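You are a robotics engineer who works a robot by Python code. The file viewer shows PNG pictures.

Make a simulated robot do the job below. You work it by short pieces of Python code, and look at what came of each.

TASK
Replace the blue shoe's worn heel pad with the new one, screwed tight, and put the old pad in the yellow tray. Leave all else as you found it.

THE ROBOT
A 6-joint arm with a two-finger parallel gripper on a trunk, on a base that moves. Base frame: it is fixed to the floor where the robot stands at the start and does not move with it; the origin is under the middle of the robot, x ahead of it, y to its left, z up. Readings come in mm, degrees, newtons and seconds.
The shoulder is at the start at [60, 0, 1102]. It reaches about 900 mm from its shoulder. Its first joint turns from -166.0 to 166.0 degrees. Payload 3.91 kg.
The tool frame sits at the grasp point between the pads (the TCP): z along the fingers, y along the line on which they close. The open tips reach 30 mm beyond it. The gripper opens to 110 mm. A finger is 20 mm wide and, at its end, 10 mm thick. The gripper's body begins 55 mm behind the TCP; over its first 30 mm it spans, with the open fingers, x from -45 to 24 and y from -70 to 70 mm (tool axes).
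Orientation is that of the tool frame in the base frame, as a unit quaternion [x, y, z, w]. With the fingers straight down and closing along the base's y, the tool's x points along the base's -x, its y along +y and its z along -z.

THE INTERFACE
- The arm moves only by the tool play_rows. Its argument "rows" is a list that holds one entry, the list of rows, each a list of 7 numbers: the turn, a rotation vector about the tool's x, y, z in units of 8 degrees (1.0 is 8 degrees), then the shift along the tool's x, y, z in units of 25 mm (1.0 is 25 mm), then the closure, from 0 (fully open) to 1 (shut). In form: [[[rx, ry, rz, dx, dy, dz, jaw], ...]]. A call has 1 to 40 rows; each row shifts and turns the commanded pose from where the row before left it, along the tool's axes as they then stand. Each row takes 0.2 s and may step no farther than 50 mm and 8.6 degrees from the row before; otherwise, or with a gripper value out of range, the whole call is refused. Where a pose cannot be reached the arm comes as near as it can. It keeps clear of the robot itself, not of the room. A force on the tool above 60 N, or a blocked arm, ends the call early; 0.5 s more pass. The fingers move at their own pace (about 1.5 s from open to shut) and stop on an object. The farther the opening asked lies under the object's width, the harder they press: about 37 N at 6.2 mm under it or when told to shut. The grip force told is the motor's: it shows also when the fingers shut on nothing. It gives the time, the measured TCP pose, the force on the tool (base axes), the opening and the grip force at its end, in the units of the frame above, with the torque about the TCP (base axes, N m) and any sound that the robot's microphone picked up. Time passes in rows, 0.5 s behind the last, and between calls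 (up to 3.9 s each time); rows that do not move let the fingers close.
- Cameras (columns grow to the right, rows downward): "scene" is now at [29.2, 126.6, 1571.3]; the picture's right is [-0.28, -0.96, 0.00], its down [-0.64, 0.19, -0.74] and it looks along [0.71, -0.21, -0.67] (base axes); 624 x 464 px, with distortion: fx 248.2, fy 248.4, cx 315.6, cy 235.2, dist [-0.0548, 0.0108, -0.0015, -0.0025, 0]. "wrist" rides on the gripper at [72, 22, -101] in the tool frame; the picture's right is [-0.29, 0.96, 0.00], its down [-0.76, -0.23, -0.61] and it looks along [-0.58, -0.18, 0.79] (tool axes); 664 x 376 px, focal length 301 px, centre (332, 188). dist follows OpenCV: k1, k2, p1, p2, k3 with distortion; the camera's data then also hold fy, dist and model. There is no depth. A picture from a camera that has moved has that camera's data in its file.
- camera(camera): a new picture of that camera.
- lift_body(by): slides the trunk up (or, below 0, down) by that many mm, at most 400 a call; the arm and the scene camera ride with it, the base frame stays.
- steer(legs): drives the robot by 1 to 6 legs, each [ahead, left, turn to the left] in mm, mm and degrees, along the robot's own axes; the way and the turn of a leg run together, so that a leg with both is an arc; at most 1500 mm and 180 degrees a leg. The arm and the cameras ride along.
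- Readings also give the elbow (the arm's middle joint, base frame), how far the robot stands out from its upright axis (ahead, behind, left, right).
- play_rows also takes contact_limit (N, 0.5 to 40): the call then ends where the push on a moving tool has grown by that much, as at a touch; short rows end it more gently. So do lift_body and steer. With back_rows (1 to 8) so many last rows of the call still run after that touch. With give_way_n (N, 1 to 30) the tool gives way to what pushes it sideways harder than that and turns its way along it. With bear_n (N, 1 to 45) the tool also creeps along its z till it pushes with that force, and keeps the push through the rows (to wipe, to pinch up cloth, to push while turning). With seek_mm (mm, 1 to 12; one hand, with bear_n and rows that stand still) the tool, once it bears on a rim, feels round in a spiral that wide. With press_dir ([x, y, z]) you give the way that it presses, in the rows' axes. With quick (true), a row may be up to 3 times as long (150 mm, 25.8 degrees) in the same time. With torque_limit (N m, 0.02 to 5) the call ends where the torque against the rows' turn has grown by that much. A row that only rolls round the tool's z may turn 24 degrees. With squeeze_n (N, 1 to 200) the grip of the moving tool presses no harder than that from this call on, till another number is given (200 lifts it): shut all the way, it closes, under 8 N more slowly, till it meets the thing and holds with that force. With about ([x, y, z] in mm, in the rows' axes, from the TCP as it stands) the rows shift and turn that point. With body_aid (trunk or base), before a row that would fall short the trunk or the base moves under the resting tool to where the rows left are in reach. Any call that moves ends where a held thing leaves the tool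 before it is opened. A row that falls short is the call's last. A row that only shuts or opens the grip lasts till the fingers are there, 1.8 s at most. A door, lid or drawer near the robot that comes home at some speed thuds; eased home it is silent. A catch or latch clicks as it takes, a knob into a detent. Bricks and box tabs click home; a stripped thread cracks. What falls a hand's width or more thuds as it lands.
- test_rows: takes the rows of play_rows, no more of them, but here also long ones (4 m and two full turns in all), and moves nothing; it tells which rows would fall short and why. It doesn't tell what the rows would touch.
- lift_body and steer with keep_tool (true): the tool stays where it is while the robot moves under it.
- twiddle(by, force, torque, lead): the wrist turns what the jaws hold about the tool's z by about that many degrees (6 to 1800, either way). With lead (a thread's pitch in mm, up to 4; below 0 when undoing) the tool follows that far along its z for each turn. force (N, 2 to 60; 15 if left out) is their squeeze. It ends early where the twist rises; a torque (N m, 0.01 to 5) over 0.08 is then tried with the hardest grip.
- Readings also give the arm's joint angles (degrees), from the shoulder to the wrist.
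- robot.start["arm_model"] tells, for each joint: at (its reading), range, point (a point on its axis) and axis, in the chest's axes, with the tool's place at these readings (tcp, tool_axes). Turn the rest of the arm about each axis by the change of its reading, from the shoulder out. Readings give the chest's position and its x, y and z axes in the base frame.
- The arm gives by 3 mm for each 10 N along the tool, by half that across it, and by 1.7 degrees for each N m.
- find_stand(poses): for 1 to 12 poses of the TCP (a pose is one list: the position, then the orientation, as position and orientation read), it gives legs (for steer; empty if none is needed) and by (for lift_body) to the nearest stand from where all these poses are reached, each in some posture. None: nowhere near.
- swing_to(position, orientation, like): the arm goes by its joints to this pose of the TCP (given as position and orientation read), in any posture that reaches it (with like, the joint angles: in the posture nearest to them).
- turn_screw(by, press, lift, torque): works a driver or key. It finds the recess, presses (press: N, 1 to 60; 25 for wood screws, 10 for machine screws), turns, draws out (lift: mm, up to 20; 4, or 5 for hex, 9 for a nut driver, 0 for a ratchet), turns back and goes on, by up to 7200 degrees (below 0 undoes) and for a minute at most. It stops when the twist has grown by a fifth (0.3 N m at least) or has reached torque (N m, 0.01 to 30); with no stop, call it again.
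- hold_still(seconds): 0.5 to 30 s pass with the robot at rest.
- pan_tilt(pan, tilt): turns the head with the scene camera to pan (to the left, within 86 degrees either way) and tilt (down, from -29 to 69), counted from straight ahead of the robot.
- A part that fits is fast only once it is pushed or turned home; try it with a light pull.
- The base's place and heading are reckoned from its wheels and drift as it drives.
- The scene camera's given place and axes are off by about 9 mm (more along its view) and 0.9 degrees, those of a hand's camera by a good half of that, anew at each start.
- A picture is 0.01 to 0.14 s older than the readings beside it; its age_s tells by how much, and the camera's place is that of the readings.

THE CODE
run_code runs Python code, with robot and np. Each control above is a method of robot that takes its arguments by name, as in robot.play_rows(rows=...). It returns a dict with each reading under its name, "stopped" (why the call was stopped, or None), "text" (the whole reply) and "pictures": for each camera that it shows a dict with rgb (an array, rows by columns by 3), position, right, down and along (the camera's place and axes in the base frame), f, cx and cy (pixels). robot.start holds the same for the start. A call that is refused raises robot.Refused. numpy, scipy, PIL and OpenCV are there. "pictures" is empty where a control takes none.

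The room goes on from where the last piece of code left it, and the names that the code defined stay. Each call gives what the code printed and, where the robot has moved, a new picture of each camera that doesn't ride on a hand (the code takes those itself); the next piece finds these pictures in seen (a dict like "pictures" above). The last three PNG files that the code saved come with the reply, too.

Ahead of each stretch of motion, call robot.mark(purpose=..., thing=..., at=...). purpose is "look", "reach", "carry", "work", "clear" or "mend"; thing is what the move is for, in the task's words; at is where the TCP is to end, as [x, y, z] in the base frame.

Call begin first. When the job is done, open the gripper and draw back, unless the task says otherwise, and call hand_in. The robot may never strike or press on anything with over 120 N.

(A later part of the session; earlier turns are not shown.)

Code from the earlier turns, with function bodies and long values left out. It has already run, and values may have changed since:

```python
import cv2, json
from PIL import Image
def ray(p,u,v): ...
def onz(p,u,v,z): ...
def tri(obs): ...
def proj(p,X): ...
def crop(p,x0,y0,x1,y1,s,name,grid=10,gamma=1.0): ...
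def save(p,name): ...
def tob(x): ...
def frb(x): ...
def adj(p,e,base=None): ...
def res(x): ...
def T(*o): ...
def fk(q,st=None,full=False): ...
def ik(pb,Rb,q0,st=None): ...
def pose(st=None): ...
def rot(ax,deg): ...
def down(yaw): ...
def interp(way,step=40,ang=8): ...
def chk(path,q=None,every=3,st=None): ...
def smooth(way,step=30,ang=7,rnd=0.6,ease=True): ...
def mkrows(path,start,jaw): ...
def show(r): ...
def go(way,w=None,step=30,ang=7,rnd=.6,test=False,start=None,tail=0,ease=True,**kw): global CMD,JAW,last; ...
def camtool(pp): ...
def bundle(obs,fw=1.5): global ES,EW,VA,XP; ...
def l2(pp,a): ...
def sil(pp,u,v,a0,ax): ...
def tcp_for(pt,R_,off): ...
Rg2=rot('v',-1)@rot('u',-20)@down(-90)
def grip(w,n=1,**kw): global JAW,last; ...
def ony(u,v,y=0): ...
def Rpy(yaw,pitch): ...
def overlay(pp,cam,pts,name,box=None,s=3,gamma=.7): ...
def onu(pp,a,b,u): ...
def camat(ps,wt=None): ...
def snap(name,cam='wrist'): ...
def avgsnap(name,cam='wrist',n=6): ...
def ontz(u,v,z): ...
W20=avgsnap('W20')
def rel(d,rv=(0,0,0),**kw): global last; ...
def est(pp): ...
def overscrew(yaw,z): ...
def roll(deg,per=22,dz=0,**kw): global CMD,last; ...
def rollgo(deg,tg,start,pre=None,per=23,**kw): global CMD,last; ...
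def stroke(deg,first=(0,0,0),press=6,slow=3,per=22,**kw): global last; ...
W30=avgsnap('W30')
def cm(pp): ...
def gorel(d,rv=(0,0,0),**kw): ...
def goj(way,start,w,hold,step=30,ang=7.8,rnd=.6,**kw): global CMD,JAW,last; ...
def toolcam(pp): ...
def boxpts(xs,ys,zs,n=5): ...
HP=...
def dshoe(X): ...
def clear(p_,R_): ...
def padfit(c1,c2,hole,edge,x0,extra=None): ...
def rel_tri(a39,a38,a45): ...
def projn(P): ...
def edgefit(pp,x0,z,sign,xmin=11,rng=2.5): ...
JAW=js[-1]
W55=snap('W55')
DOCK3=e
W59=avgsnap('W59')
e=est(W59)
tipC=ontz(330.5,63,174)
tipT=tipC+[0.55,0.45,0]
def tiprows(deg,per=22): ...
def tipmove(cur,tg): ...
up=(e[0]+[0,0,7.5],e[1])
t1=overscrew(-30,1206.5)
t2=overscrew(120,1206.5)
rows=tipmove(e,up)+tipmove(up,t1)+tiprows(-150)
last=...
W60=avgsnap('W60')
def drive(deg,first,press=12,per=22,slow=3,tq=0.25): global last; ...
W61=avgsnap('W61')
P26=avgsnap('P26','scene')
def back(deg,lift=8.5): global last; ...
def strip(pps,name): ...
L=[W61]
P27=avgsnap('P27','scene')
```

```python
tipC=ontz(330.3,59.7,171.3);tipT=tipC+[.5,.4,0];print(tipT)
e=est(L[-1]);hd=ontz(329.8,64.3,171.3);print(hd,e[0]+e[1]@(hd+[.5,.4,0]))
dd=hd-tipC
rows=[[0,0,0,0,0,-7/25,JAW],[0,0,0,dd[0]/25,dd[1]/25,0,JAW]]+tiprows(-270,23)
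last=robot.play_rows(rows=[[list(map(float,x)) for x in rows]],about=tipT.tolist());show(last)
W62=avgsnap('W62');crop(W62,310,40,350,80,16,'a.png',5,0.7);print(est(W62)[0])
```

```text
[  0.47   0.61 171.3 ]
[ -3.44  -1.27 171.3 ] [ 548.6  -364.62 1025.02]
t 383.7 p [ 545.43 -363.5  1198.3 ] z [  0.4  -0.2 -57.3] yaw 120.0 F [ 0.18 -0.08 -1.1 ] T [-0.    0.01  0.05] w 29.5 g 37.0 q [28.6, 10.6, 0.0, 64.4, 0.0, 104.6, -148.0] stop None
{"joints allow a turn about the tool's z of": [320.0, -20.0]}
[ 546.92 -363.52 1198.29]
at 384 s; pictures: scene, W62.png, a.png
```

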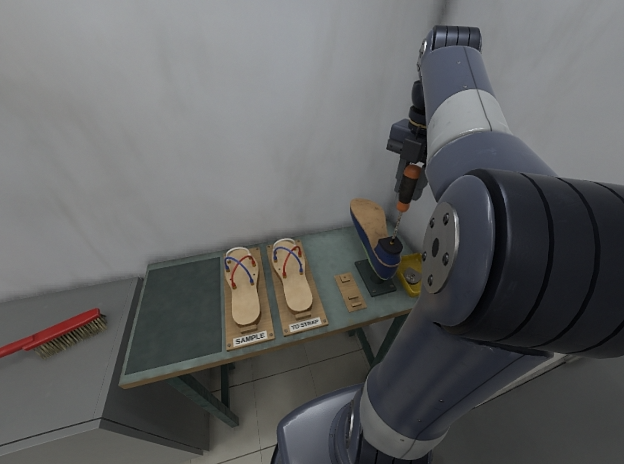

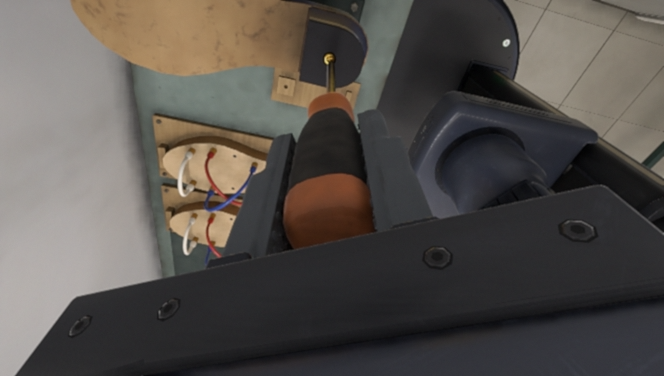

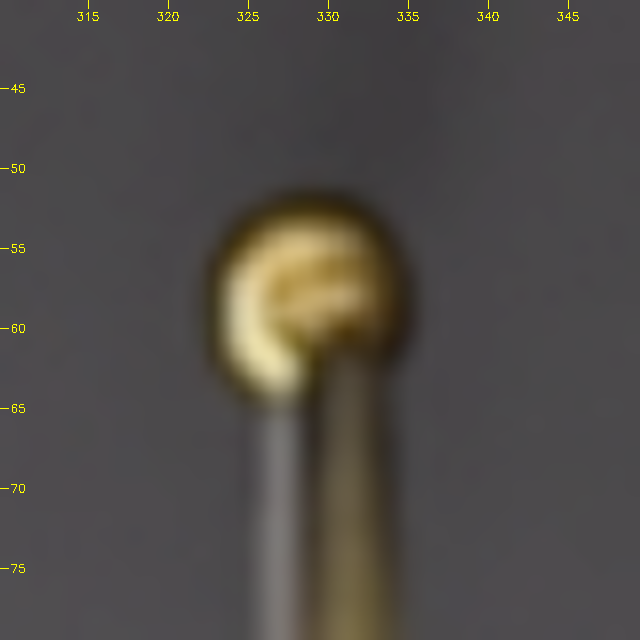

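```python
dd=ontz(328.7,58.2,173.3)-ontz(330.3,60,171.3);print(dd)
def drive(deg,first,press=12,per=22,slow=3,tq=0.25):
    global last
    rest=deg-10*slow
    rows=[[0,0,0,first[0]/25,first[1]/25,0,JAW]]+[[0,0,0,0,0,first[2]*.5/25,JAW]]*2+[[0,0,10/8,0,0,0,JAW]]*slow+tiprows(rest,per)
    last=robot.play_rows(rows=[[list(map(float,x)) for x in rows]],bear_n=press,about=tipT.tolist(),torque_limit=tq);show(last)
drive(270,(dd[0],dd[1],6))
W63=avgsnap('W63');print(est(W63)[0]);strip([W61,W63],'a.png')
P28=avgsnap('P28','scene');crop(P28,375,220,410,255,18,'b.png',5,0.7)
```

```text
[ 1.27 -1.01  2.  ]
t 387.8 p [ 547.43 -364.43 1191.4 ] z [  0.1  -0.1 -57.3] yaw -149.8 F [-1.18  0.55 11.8 ] T [0.16 0.1  0.02] w 29.5 g 37.4 q [28.6, 10.8, 0.0, 65.3, 0.1, 103.7, 121.8] stop None
{"joints allow a turn about the tool's z of": [50.0, -290.0]}
[ 548.12 -363.86 1192.3 ]
at 388 s; pictures: scene, a.png, P28.png, b.png
```

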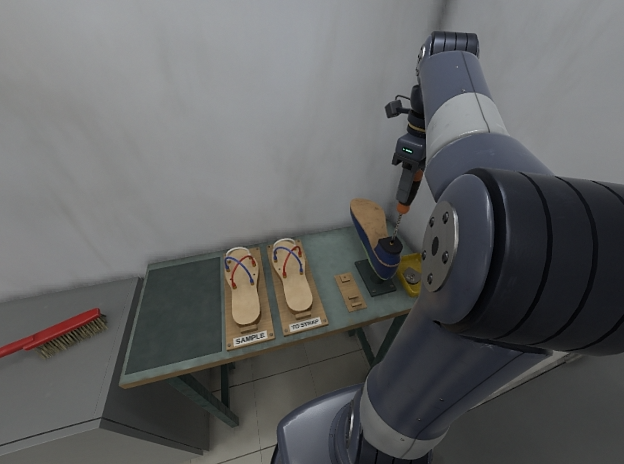

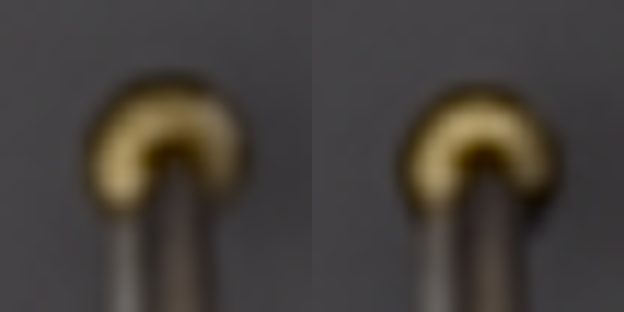

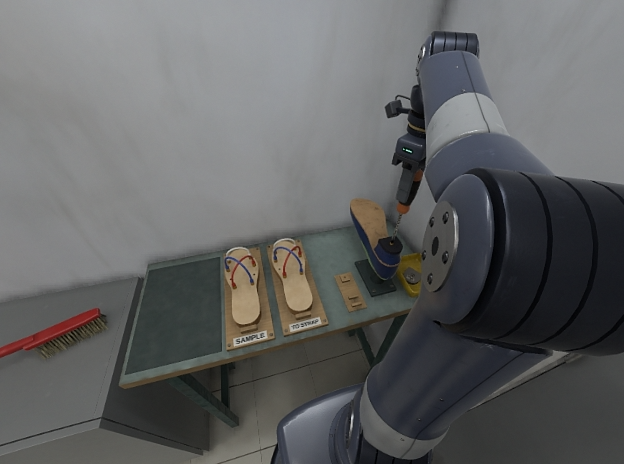

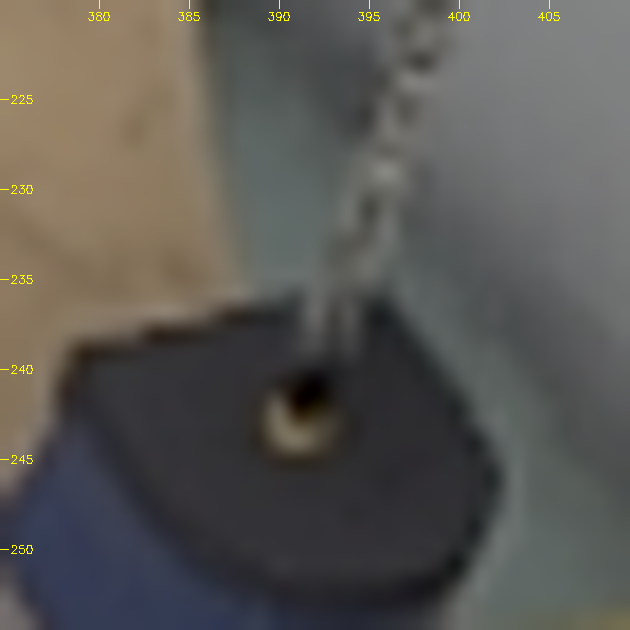

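```python
back(270,9.5)
W64=avgsnap('W64');crop(W64,310,40,350,80,16,'a.png',5,0.7);print(est(W64)[0])
```

```text
t 391.0 p [ 549.74 -363.95 1195.8 ] z [  0.1  -0.2 -57.3] yaw 119.8 F [ 0.75  0.43 -0.2 ] T [ 0.01 -0.02  0.  ] w 29.5 g 36.8 q [28.3, 11.1, 0.0, 64.2, -0.2, 104.5, -147.6] stop None
{"joints allow a turn about the tool's z of": [320.0, -20.0]}
[ 549.   -363.61 1196.63]
at 391 s; pictures: scene, W64.png, a.png
```

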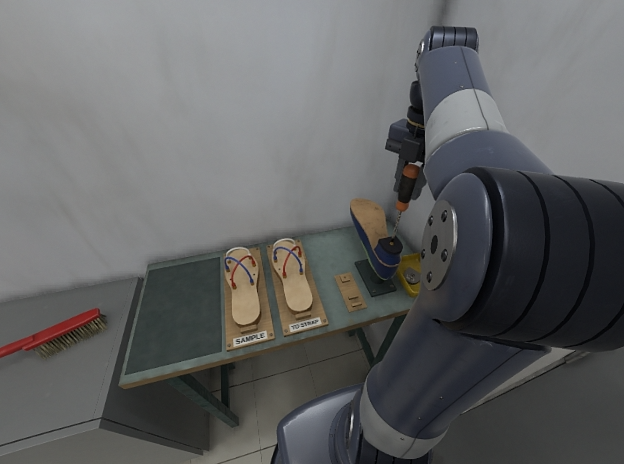

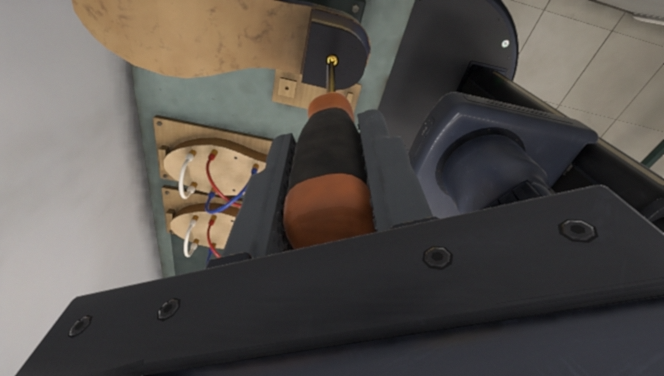

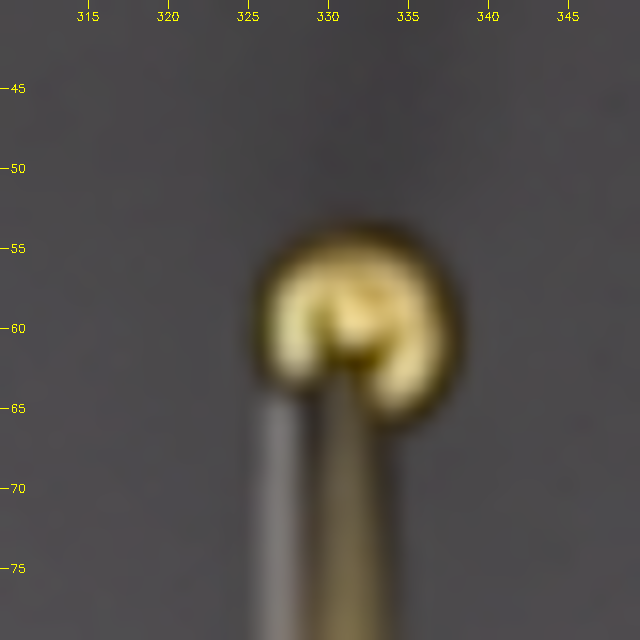

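```python
dd=ontz(331.8,60,172.6)-ontz(330.4,60.3,171.3);print(dd)
drive(270,(dd[0],dd[1],7),press=18,per=7.5,tq=0.3)
W65=avgsnap('W65');print(est(W65)[0]);strip([W63,W65],'a.png')
P29=avgsnap('P29','scene');crop(P29,375,220,410,255,18,'b.png',5,0.7)
```

```text
[-0.44  1.1   1.3 ]
t 399.1 p [ 547.14 -362.42 1191.7 ] z [  0.7  -0.2 -57.3] yaw -149.9 F [ 0.07  2.06 19.3 ] T [0.19 0.02 0.09] w 29.5 g 37.4 q [28.9, 10.3, 0.0, 66.1, 0.3, 102.9, 121.6] stop None
{"joints allow a turn about the tool's z of": [50.0, -290.0]}
[ 546.23 -363.23 1191.03]
at 399 s; pictures: scene, a.png, P29.png, b.png
```

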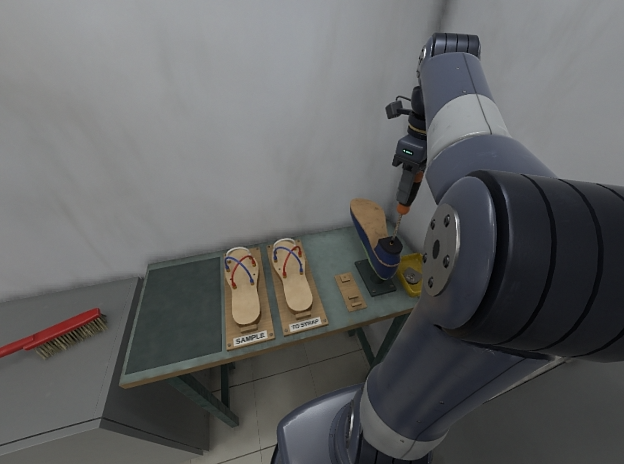

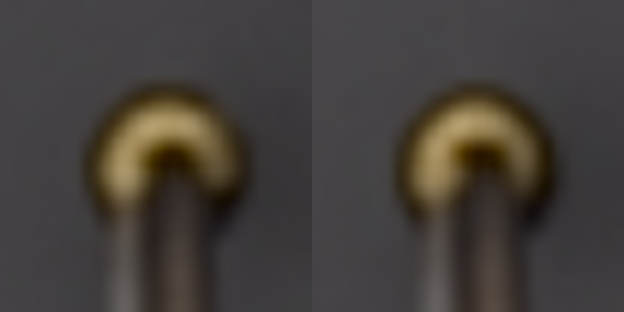

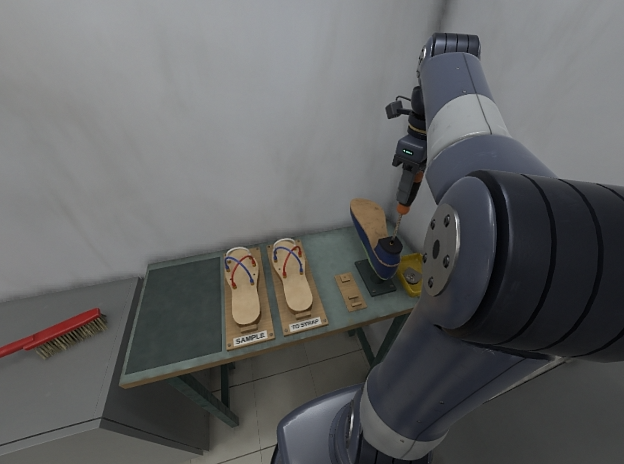

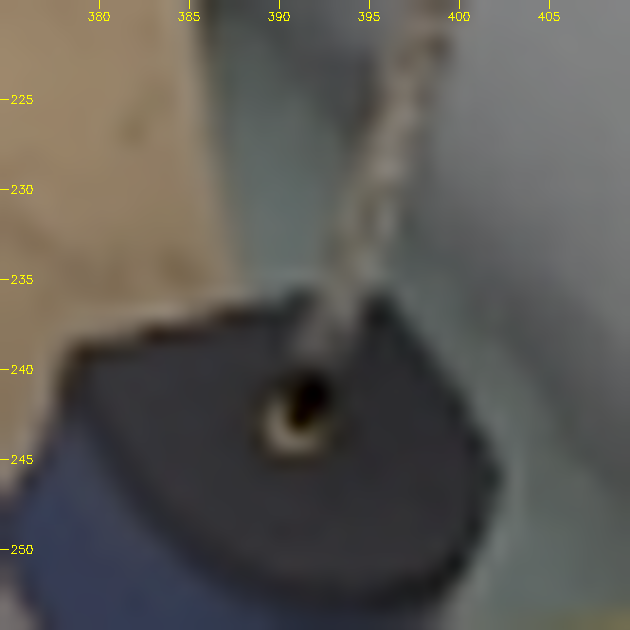

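```python
last=robot.play_rows(rows=[tiprows(44,4)],bear_n=20,about=tipT.tolist(),torque_limit=0.3);show(last)
W66=avgsnap('W66');print(est(W66)[0]);strip([W65,W66],'a.png')
```

```text
t 400.7 p [ 547.81 -363.83 1190.4 ] z [  0.2  -0.4 -57.3] yaw -165.5 F [-0.27  0.13  0.9 ] T [0.05 0.04 0.01] w 29.5 g 36.6 q [28.4, 10.5, 0.0, 65.7, -0.2, 103.4, 137.6] stop stopped in row 5: the torque grew by the amount asked; the commanded pose is now the measured one
{"joints allow a turn about the tool's z of": [30.0, -310.0], 'stopped in row 5': 'the torque grew by the amount asked; the commanded pose is now the measured one'}
[ 547.83 -364.23 1190.85]
at 401 s; pictures: scene, W66.png, a.png
```

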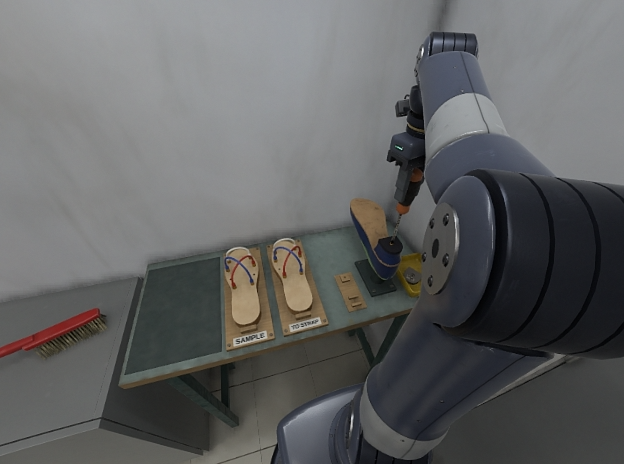

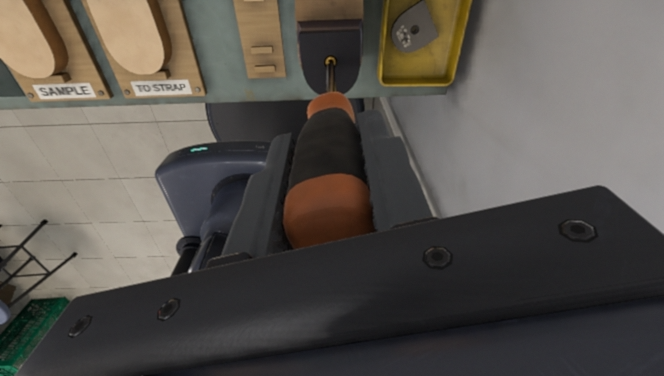

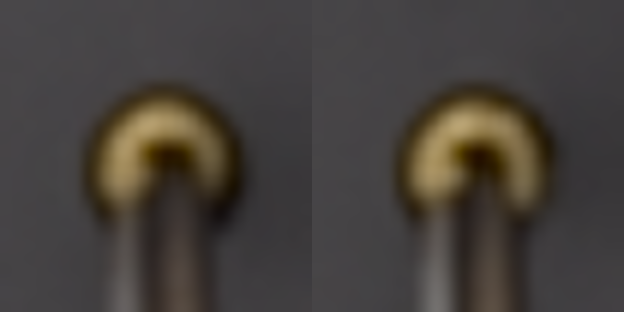

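```python
still=[0,0,0,0,0,0,JAW]
last=robot.play_rows(rows=[[[0,0,0,0,0,4/25,JAW],still,still]+tiprows(7,3.5)+[still]],bear_n=22,about=tipT.tolist(),torque_limit=0.55);show(last)
for k in range(4):
    tz=last['wrist_torque'][2]
    if last['stopped'] or tz>0.48 or 'sound' in last['text']:break
    last=robot.play_rows(rows=[tiprows(3.5,3.5)+[still]],bear_n=22,about=tipT.tolist());show(last)
    if last['wrist_torque'][2]<tz-0.1:break
W67=avgsnap('W67');print(est(W67)[0]);strip([W66,W67],'a.png')
```

```text
t 402.6 p [ 547.53 -363.48 1190.3 ] z [  0.4  -0.4 -57.3] yaw -171.7 F [-1.35  1.61 19.9 ] T [0.03 0.09 0.42] w 29.5 g 36.7 q [28.3, 10.5, 0.0, 65.8, -0.3, 103.1, 143.9] stop None
{"joints allow a turn about the tool's z of": [20.0, -310.0]}
t 403.1 p [ 547.69 -361.47 1190.3 ] z [  0.3  -0.8 -57.3] yaw -174.5 F [-1.48  0.13 21.8 ] T [0.04 0.22 0.55] w 29.5 g 37.0 q [28.1, 10.4, 0.0, 66.0, -0.4, 102.9, 146.9] stop None
{"joints allow a turn about the tool's z of": [20.0, -320.0]}
[ 547.85 -362.09 1190.26]
at 403 s; pictures: scene, W67.png, a.png
```

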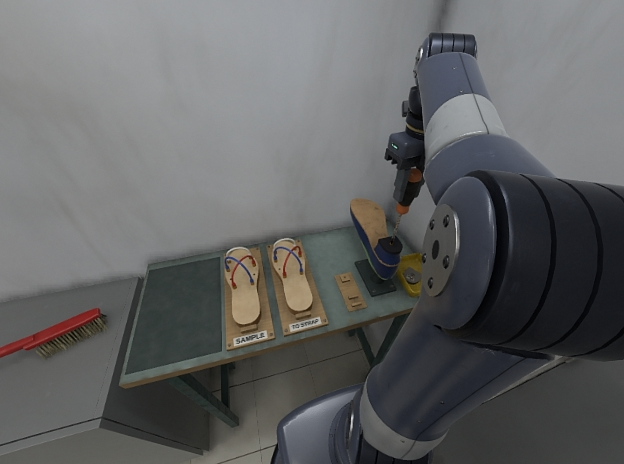

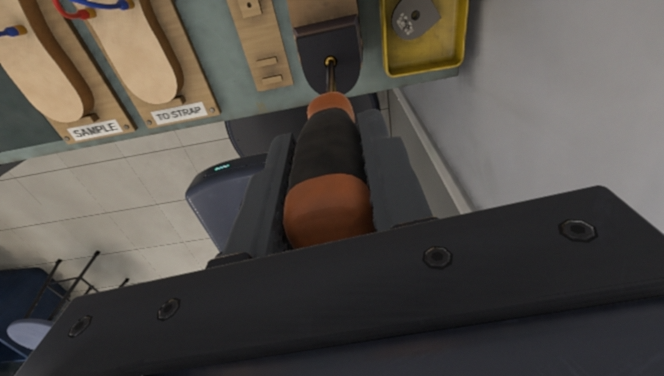

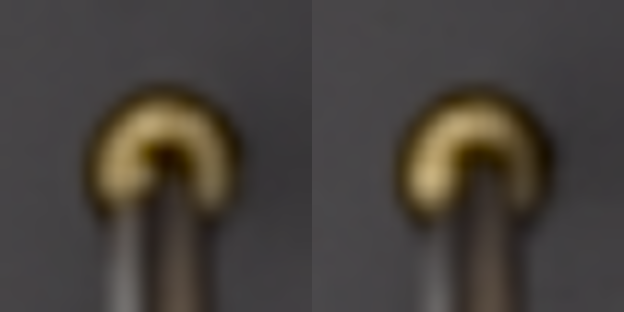

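```python
robot.mark(purpose='carry',thing='screwdriver to the mat',at=frb(DOCK3[0]).tolist())
last=robot.play_rows(rows=[[[0,0,-5/8,0,0,-2/25,JAW],[0,0,-2/8,0,0,-7/25,JAW],[0,0,0,0,0,-12/25,JAW],[0,0,0,0,0,-14/25,JAW]]]);show(last)
W68=avgsnap('W68');e=est(W68);print(e[0]);crop(W68,280,0,380,100,9,'a.png',10,0.55)
P30=avgsnap('P30','scene');crop(P30,365,215,415,275,14,'b.png',5,0.6)
crop(W55,120,100,260,210,6,'c.png',10,.7)
C55=cm(W55)
for a in [(195,191),(208,181)]:
    o,d=ray(C55,*a);o=tob(o);d=tob(d);print([(o+d*(v-o[1])/d[1]).round() for v in (-10,5,20)])
```

```text
t 404.5 p [ 546.71 -362.88 1215.6 ] z [  0.2  -0.4 -57.3] yaw -168.9 F [0.83 0.61 0.  ] T [-0.01  0.   -0.02] w 29.5 g 37.1 q [28.2, 11.3, 0.0, 60.5, -0.3, 107.8, 141.1] stop None
{"joints allow a turn about the tool's z of": [30.0, -310.0]}
[ 547.79 -362.64 1216.24]
[array([647., -10., 963.]), array([628.,   5., 953.]), array([608.,  20., 943.])]
[array([677., -10., 970.]), array([656.,   5., 960.]), array([634.,  20., 949.])]
at 404 s; pictures: scene, P30.png, b.png, c.png
```

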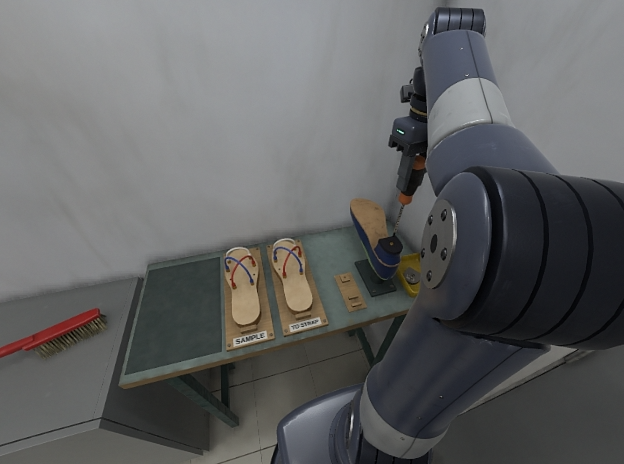

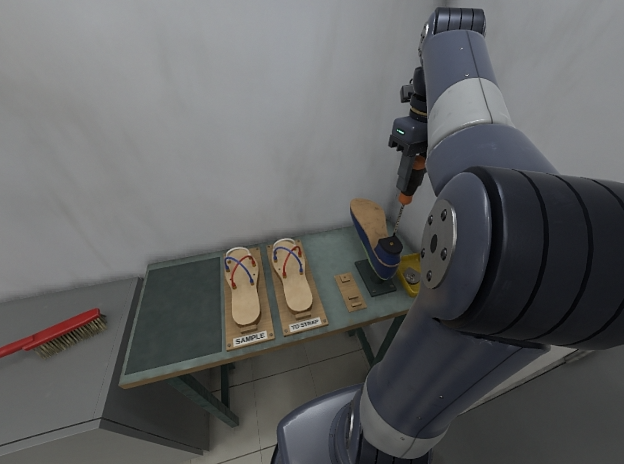

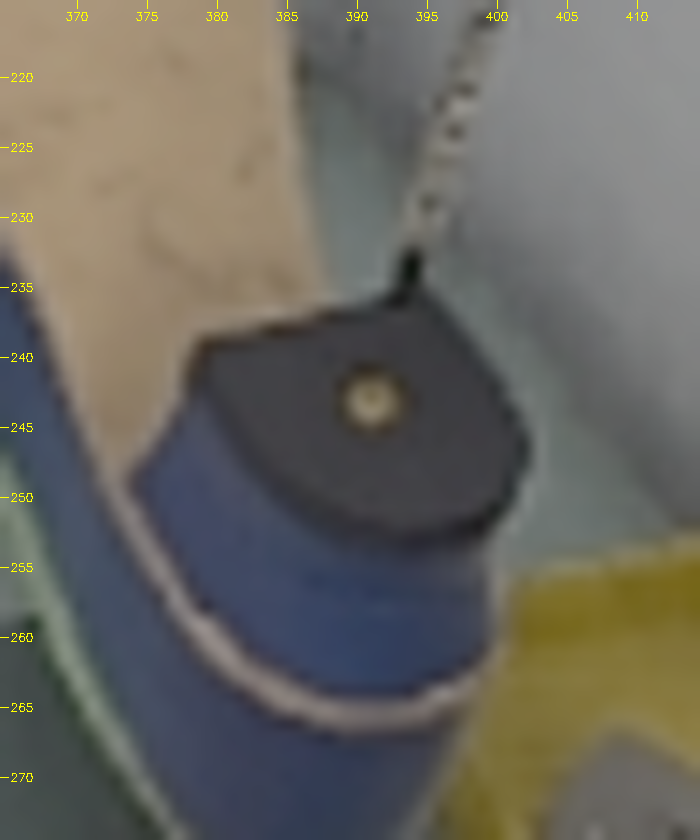

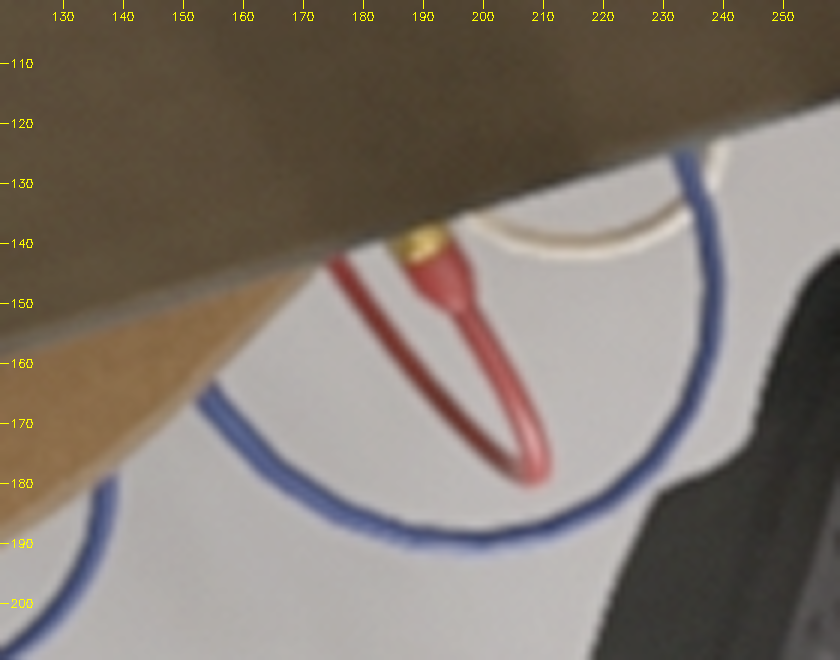

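```python
way=[([535,-250,1222],down(-105)),([525,-120,1210],Rpy(-45,5)),([500,70,1155],Rpy(-5,25)),([480,170,1010],Rpy(0,60)),([479,175,905],Rpy(-1,86)),(DOCK3[0]+[0,0,9],DOCK3[1])]
goj(way,e,0,0,step=36)
W69=snap('W69');e=est(W69)
go([(DOCK3[0]+[2,0,-3],DOCK3[1])],start=e,step=2.5,contact_limit=2.5)
P31=snap('P31','scene');crop(P31,130,280,240,400,7,'b.png',10,0.8)
```

```text
32 every row is in reach
t 412.0 p [481.59 174.93 878.8 ] z [57.2 -1.1 -3. ] yaw -1.0 F [-0.63  0.07 -2.1 ] T [ 0.   -0.01 -0.04] w 29.5 g 36.7 q [-80.4, 55.0, 0.0, 104.5, -96.4, 84.4, 159.4] stop None
{"joints allow a turn about the tool's z of": [10.0, -330.0]}
t 413.8 p [481.15 173.26 866.2 ] z [57.2 -1.  -2.9] yaw -1.0 F [0.47 0.78 3.1 ] T [-0.04 -0.01 -0.01] w 29.5 g 37.6 q [-80.5, 57.1, 0.0, 104.1, -96.6, 84.8, 161.5] stop stopped in row 7: the force on the tool changed by as much as was asked; the commanded pose now lies on the row's line, as far along as the tool got
{"joints allow a turn about the tool's z of": [10.0, -330.0], 'stopped in row 7': "the force on the tool changed by as much as was asked; the commanded pose now lies on the row's line, as far along as the tool got"}
  err [-0.76 -0.95  1.18] [ 0.19 -0.29  0.11]
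at 414 s; pictures: scene, W69.png, P31.png, b.png
```

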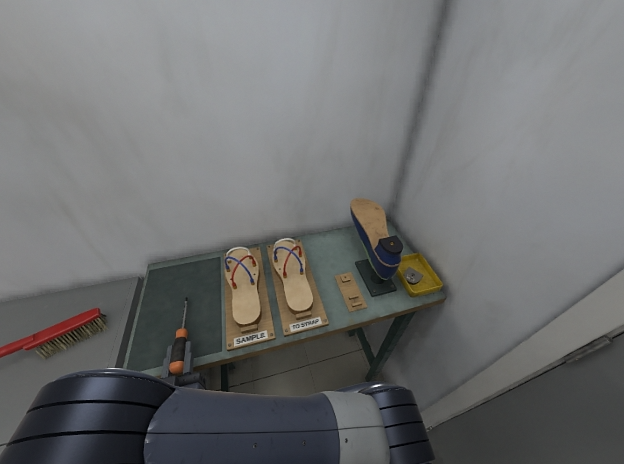

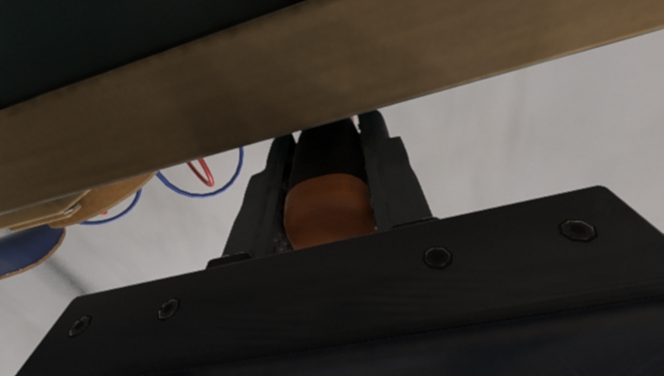

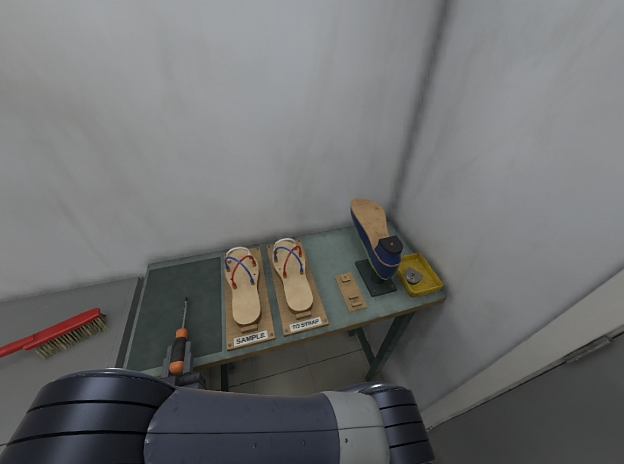

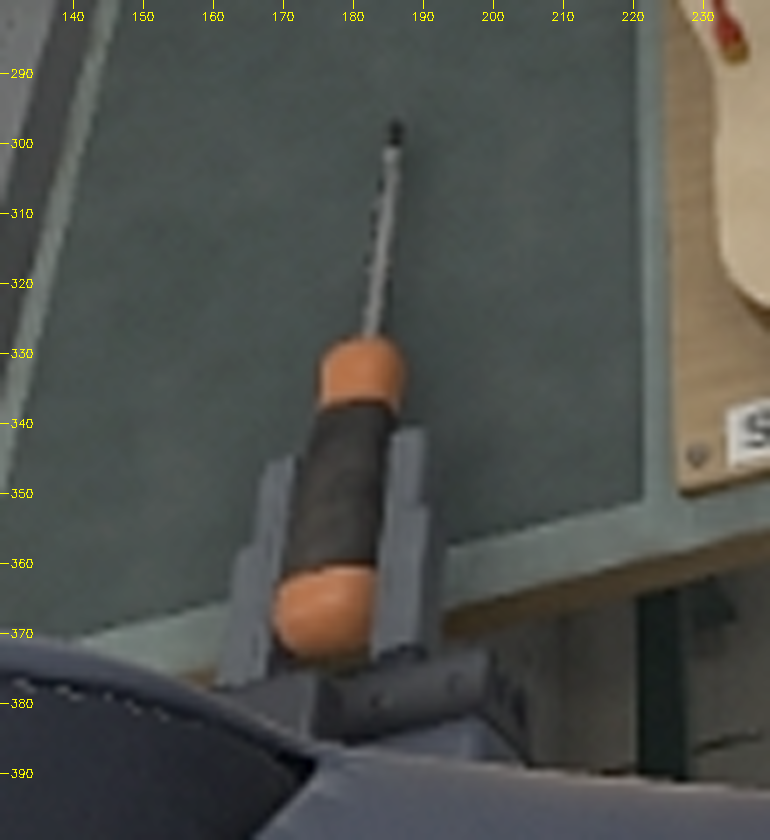

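```python
robot.mark(purpose='reach',thing='screwdriver, from above',at=frb([496,173,885.5]).tolist())
grip(46)
W70=snap('W70');e=est(W70);print(e[0])
v0=e[0][1]-0.2
go([([484,v0,880],Rpy(-1,70)),([489,v0,891],Rpy(-1,45)),([496,v0,889.5],Rpy(-1,14))],start=e,step=10,ang=7.5)
W71=avgsnap('W71');e=est(W71);print(e[0])
axp=lambda s_:frb([462.5+s_,v0+0.6-s_*0.017,869.7-s_*0.055])
overlay(W71,cm(W71),[axp(s_) for s_ in range(-14,92,7)],'a.png',(200,0,480,260),4)
```

```text
t 414.6 p [480.81 174.19 866.8 ] z [57.2 -0.9 -3.4] yaw -1.0 F [-0.04 -0.31  0.  ] T [0.01 0.02 0.01] w 46.3 g 0.1 q [-80.5, 56.8, 0.0, 104.1, -96.4, 84.3, 161.2] stop None
{'mean force': [0.21, -0.14, 1.06], "joints allow a turn about the tool's z of": [10.0, -330.0]}
[481.27 173.7  867.42]
t 417.2 p [494.51 173.81 888.9 ] z [ 14.   -0.2 -55.6] yaw -1.2 F [-0.49 -0.1  -0.2 ] T [-0.03 -0.04 -0.01] w 46.3 g 0.1 q [-57.4, 32.3, 0.0, 92.7, -15.9, 48.7, 69.0] stop None
{"joints allow a turn about the tool's z of": [100.0, -240.0]}
  err [-1.49  0.3  -0.6 ] [ 0.1  -0.11 -0.17]
[495.18 173.97 889.95]
at 417 s; pictures: scene, W70.png, W71.png, a.png
```

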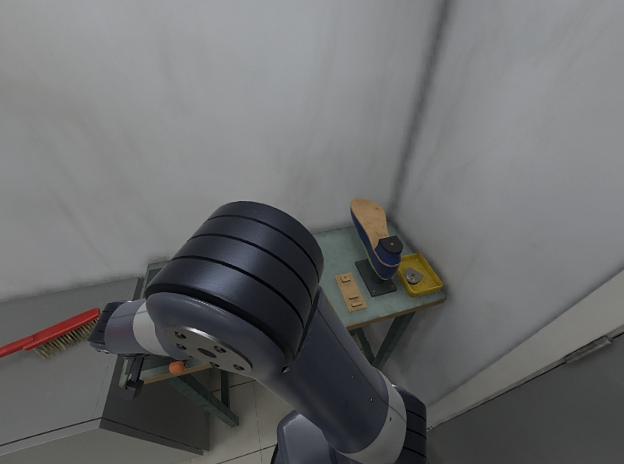

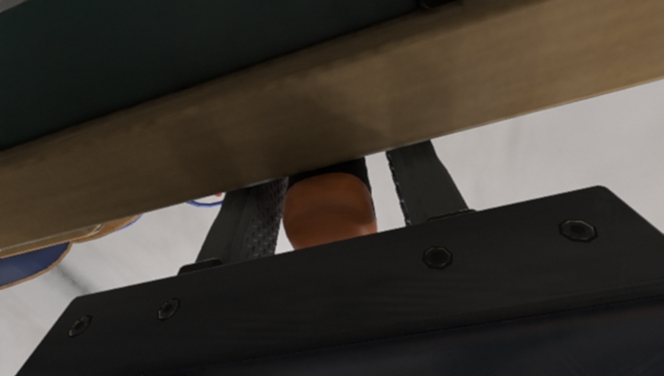

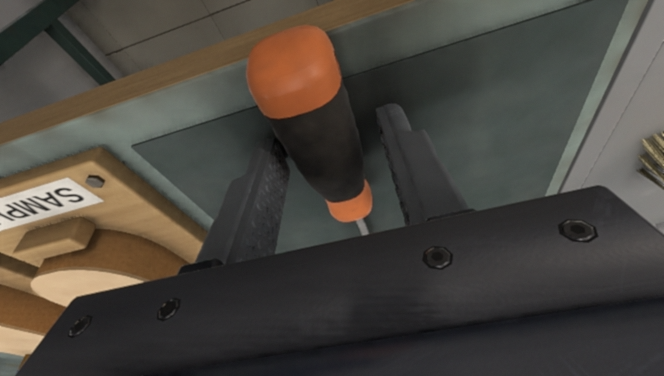

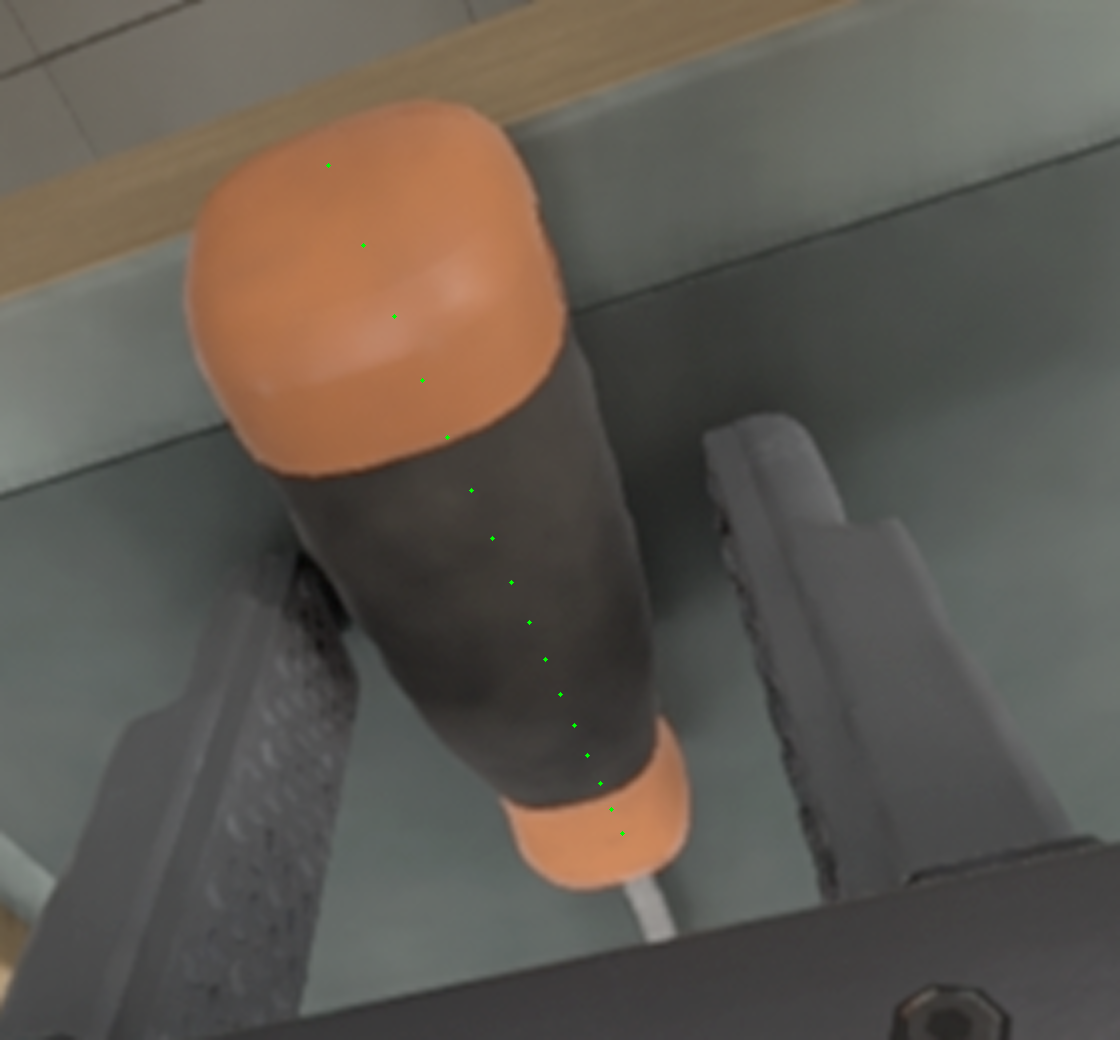

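```python
go([([497,173,885.3],Rpy(-1,14))],start=e,step=2.5,w=40,contact_limit=3)
grip(0)
W72=avgsnap('W72');e=est(W72);print(e[0])
DT=np.array([e[1].T@(tob(axp(s_))-e[0]) for s_ in (-14,0,38,60,91,120,150,191)]);DT[:,1]=0;print(DT)
DR=np.array([12,17,17,16,14,3,3,3])
FP2=np.array(boxpts((-10,10),(-29,29),(10,30),2)+boxpts((-10,10),(-34,34),(-55,10),2))
def dshoe2(X):
    hw=np.interp(X[:,0],[543,600,640,680,715],[31,31,40,48,43])
    d=np.hypot(X[:,0]-np.clip(X[:,0],543,715),X[:,1]+365)-hw
    dz=np.maximum(X[:,2]-1025,np.interp(X[:,0],[620,750],[930,970])-X[:,2])
    return np.where(dz>0,np.hypot(np.maximum(d,0),dz),d)
def dbox(X,lo,hi):return np.linalg.norm(np.maximum(0,np.maximum(np.array(lo)-X,X-np.array(hi))),axis=1)
def clear2(p_,R_):
    X=p_+np.r_[HP[:,:3],FP2,DT]@R_.T;r_=np.r_[HP[:,3],np.zeros(len(FP2)),DR]
    sd=np.minimum(dbox(X,[600,-172,0],[730,55,968]),dbox(X,[490,-178,0],[770,60,900]))
    return (813-X[:,0]-r_).min(),(dshoe2(X)-r_).min(),(sd-r_).min(),(p_+FP2@R_.T)[:,2].min()-851
print('first pick',np.round(clear2(np.array([737,-299,884]),Rg2)))
for b,u,v,z in [(18,758,-307,868),(22,764,-307,870),(25,768,-307,871),(22,764,-312,870)]:
    Rf=rot('v',-b)@Rpy(-90,14);pf=np.array([u,v,z])-Rf@DT[2];print(b,pf,np.round(clear2(pf,Rf),1))
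```

```text
t 418.4 p [497.99 172.53 884.1 ] z [ 13.8  -0.3 -55.6] yaw -1.2 F [ 0.29 -0.8   0.4 ] T [-0.02 -0.    0.01] w 40.4 g 0.1 q [-57.0, 32.9, 0.0, 92.8, -16.0, 48.0, 68.8] stop None
{"joints allow a turn about the tool's z of": [100.0, -240.0]}
  err [ 0.99 -0.47 -1.2 ] [ 0.02  0.04 -0.2 ]
t 419.2 p [498.08 172.48 884.5 ] z [ 13.8  -0.3 -55.6] yaw -1.2 F [ 0.07  0.63 -0.4 ] T [0.03 0.02 0.01] w 28.9 g 37.0 q [-57.0, 32.9, 0.0, 92.7, -16.0, 48.2, 68.8] stop None
{'mean force': [0.1, -0.24, -0.06], "joints allow a turn about the tool's z of": [100.0, -240.0]}
[498.19 172.5  885.45]
[[  51.86    0.      2.57]
 [  38.46    0.      6.69]
 [   2.07    0.     17.86]
 [ -18.99    0.     24.34]
 [ -48.68    0.     33.45]
 [ -76.44    0.     41.98]
 [-105.17    0.     50.81]
 [-144.43    0.     62.87]]
Traceback (most recent call last):
  File "code94", line 18, in <module>
    print('first pick',np.round(clear2(np.array([737,-299,884]),Rg2)))
                                ~~~~~~^^^^^^^^^^^^^^^^^^^^^^^^^^^^^^
  File "code94", line 15, in clear2
    X=p_+np.r_[HP[:,:3],FP2,DT]@R_.T;r_=np.r_[HP[:,3],np.zeros(len(FP2)),DR]
         ~~~~~^^^^^^^^^^^^^^^^^
ValueError: all the input array dimensions except for the concatenation axis must match exactly, but along dimension 1, the array at index 0 has size 3 and the array at index 1 has size 4
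at 419 s; pictures: scene, W72.png
```

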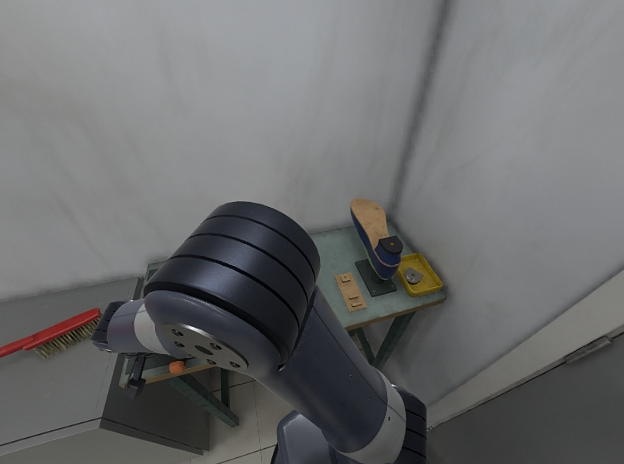

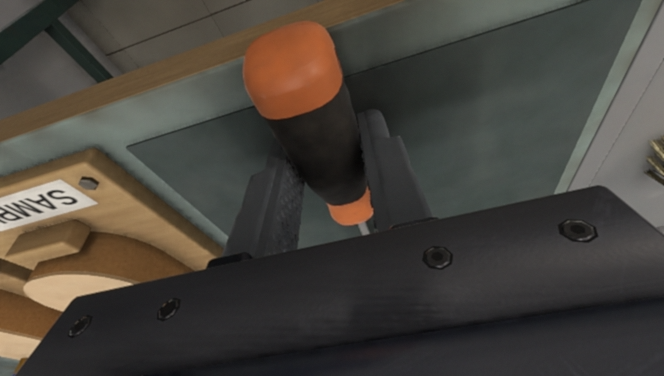

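```python
FP2=FP2[:,:3]
print('first pick',np.round(clear2(np.array([737,-299,884]),Rg2)))
for b,u,v,z in [(18,758,-307,870),(22,764,-307,874),(25,768,-307,875),(22,764,-312,874)]:
    Rf=rot('v',-b)@Rpy(-90,14);pf=np.array([u,v,z])-Rf@DT[2];print(b,pf,np.round(clear2(pf,Rf),1))
def dp(u,v,z,b,pit,yaw=-90):
    R_=rot('v',-b)@Rpy(yaw,pit);return (np.array([u,v,z])-R_@DT[2],R_)
way=[dp(503,173,930,0,14,-1),dp(540,150,1040,0,14,-20),dp(670,-40,1055,8,14,-70),dp(752,-150,1040,20,8,-88),dp(761,-205,1010,22,-12,-89),dp(762,-232,960,22,-12,-89),dp(763,-270,920,22,2,-90),dp(764,-305,895,22,13)]
path=smooth([e]+way,26,6)
for p_,R_ in path:print(p_.round(),np.round(clear2(p_,R_)),(p_+R_@DT[-1]).round())
print(robot.test_rows(rows=[mkrows(path,e,JAW)])['text']);chk(path,None,5);
```

```text
first pick [7. 4. 8. 1.]
18 [ 752.49 -304.69  886.96] [ 8.6 -7.8  9.8 -3. ]
22 [ 757.32 -304.69  890.54] [ 8.6 -9.2 10.3 -0.6]
25 [ 760.46 -304.69  891.16] [ 9.2 -8.   9.5 -0.7]
22 [ 757.32 -309.69  890.54] [  8.6 -14.2  14.2  -0.6]
[499. 173. 898.] [156. 438.  67.  16.] [654. 169. 872.]
[500. 173. 924.] [155. 438.  80.  41.] [655. 170. 897.]
[503. 172. 949.] [152. 437.  85.  66.] [658. 166. 922.]
[509. 168. 973.] [146. 432.  89.  90.] [664. 153. 947.]
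[517. 163. 997.] [139. 428.  80. 115.] [671. 137. 971.]
[ 525.  158. 1021.] [134. 426.  69. 139.] [676. 121. 995.]
[ 534.  152. 1044.] [128. 419.  67. 161.] [ 682.  105. 1018.]
[ 545.  139. 1057.] [121. 395.  65. 174.] [ 689.   79. 1032.]
[ 559.  119. 1060.] [113. 362.  66. 177.] [ 697.   46. 1037.]
[ 574.   98. 1062.] [106. 329.  62. 178.] [ 704.   12. 1040.]
[ 588.   77. 1064.] [101. 297.  62. 180.] [ 709.  -22. 1043.]
[ 603.   56. 1065.] [ 96. 265.  63. 181.] [ 714.  -54. 1045.]
[ 617.   34. 1067.] [ 93. 234.  64. 182.] [ 717.  -86. 1048.]
[ 632.   13. 1069.] [ 90. 205.  66. 183.] [ 720. -116. 1050.]
[ 646.   -8. 1070.] [ 88. 176.  68. 185.] [ 722. -145. 1052.]
[ 661.  -29. 1071.] [ 87. 149.  68. 185.] [ 723. -173. 1053.]
[ 676.  -50. 1071.] [ 78. 124.  67. 184.] [ 728. -198. 1050.]
[ 691.  -71. 1068.] [ 65. 102.  63. 180.] [ 736. -221. 1044.]
[ 705.  -92. 1065.] [ 53.  80.  59. 176.] [ 743. -243. 1038.]
[ 720. -113. 1062.] [ 41.  61.  56. 173.] [ 751. -265. 1031.]
[ 735. -134. 1059.] [ 29.  45.  52. 169.] [ 759. -286. 1024.]
[ 745. -154. 1054.] [ 21.  34.  47. 164.] [ 767. -304. 1010.]
[ 749. -173. 1045.] [ 17.  31.  39. 156.] [ 775. -318.  989.]
[ 752. -191. 1036.] [ 14.  31.  31. 145.] [ 783. -329.  966.]
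[ 754. -208. 1024.] [ 12.  41.  30. 133.] [ 789. -339.  943.]
[ 755. -222. 1005.] [ 11.  46.  29. 114.] [ 791. -350.  921.]
[ 756. -234.  983.] [10. 29. 20. 92.] [ 791. -364.  901.]
[ 756. -248.  964.] [11. 16. 22. 74.] [ 788. -383.  889.]
[ 756. -262.  947.] [12. 10. 35. 58.] [ 782. -405.  885.]
[ 757. -278.  932.] [12.  3. 43. 42.] [ 776. -426.  884.]
[ 757. -295.  918.] [10. -8. 33. 27.] [ 771. -448.  884.]
[ 757. -303.  912.] [  9. -13.  25.  21.] [ 768. -458.  885.]
every row is in reach
0 [499. 173. 898.] [-57.  32.   0.  92. -16.  50.  68.] err 0.0 elb [ 308.  -48. 1309.] wr [ 449.  174. 1097.]
5 [ 525.  158. 1021.] [-54.  24.   0.  79. -14.  72.  72.] err 0.0 elb [ 290.  -89. 1328.] wr [ 477.  170. 1220.]
10 [ 588.   77. 1064.] [-42.  21.   0.  76. -16.  78.  85.] err 0.0 elb [ 296. -117. 1333.] wr [ 539.  106. 1261.]
15 [ 661.  -29. 1071.] [-27.  23.   0.  73. -17.  79.  98.] err 0.0 elb [ 320. -135. 1330.] wr [ 615.   15. 1266.]
20 [ 735. -134. 1059.] [-10.  25.   0.  73. -13.  65. 101.] err 0.0 elb [ 345. -164. 1325.] wr [ 668. -105. 1250.]
25 [ 755. -222. 1005.] [10. 30.  0. 77. 19. 55. 69.] err 0.0 elb [ 371. -212. 1314.] wr [ 681. -264. 1191.]
30 [ 757. -295.  918.] [  9.  36.   0.  83. -11.  38.  90.] err 0.0 elb [ 406. -216. 1296.] wr [ 681. -259. 1106.]
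31 [ 757. -303.  912.] [  9.  37.   0.  84. -16.  37.  95.] err 0.0 elb [ 411. -216. 1293.] wr [ 682. -257. 1097.]
at 419 s; pictures: scene
```

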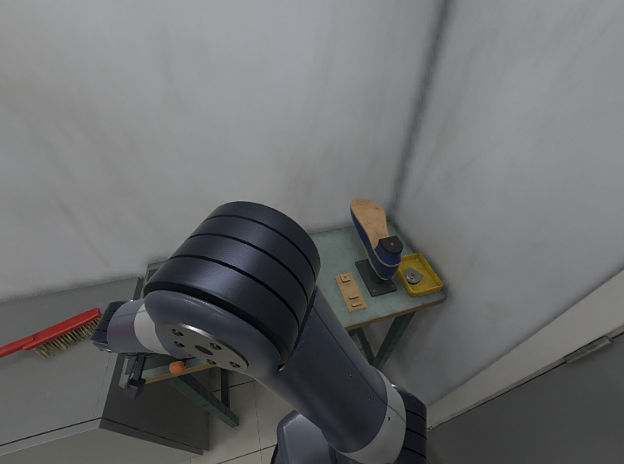

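```python
crop(W30,370,30,664,230,4,'a.png',20,.8);crop(W62,60,0,380,290,4,'b.png',20,.8);crop(W20,440,0,664,150,5,'c.png',20,.8)
```

```text
at 419 s; pictures: a.png, b.png, c.png
```

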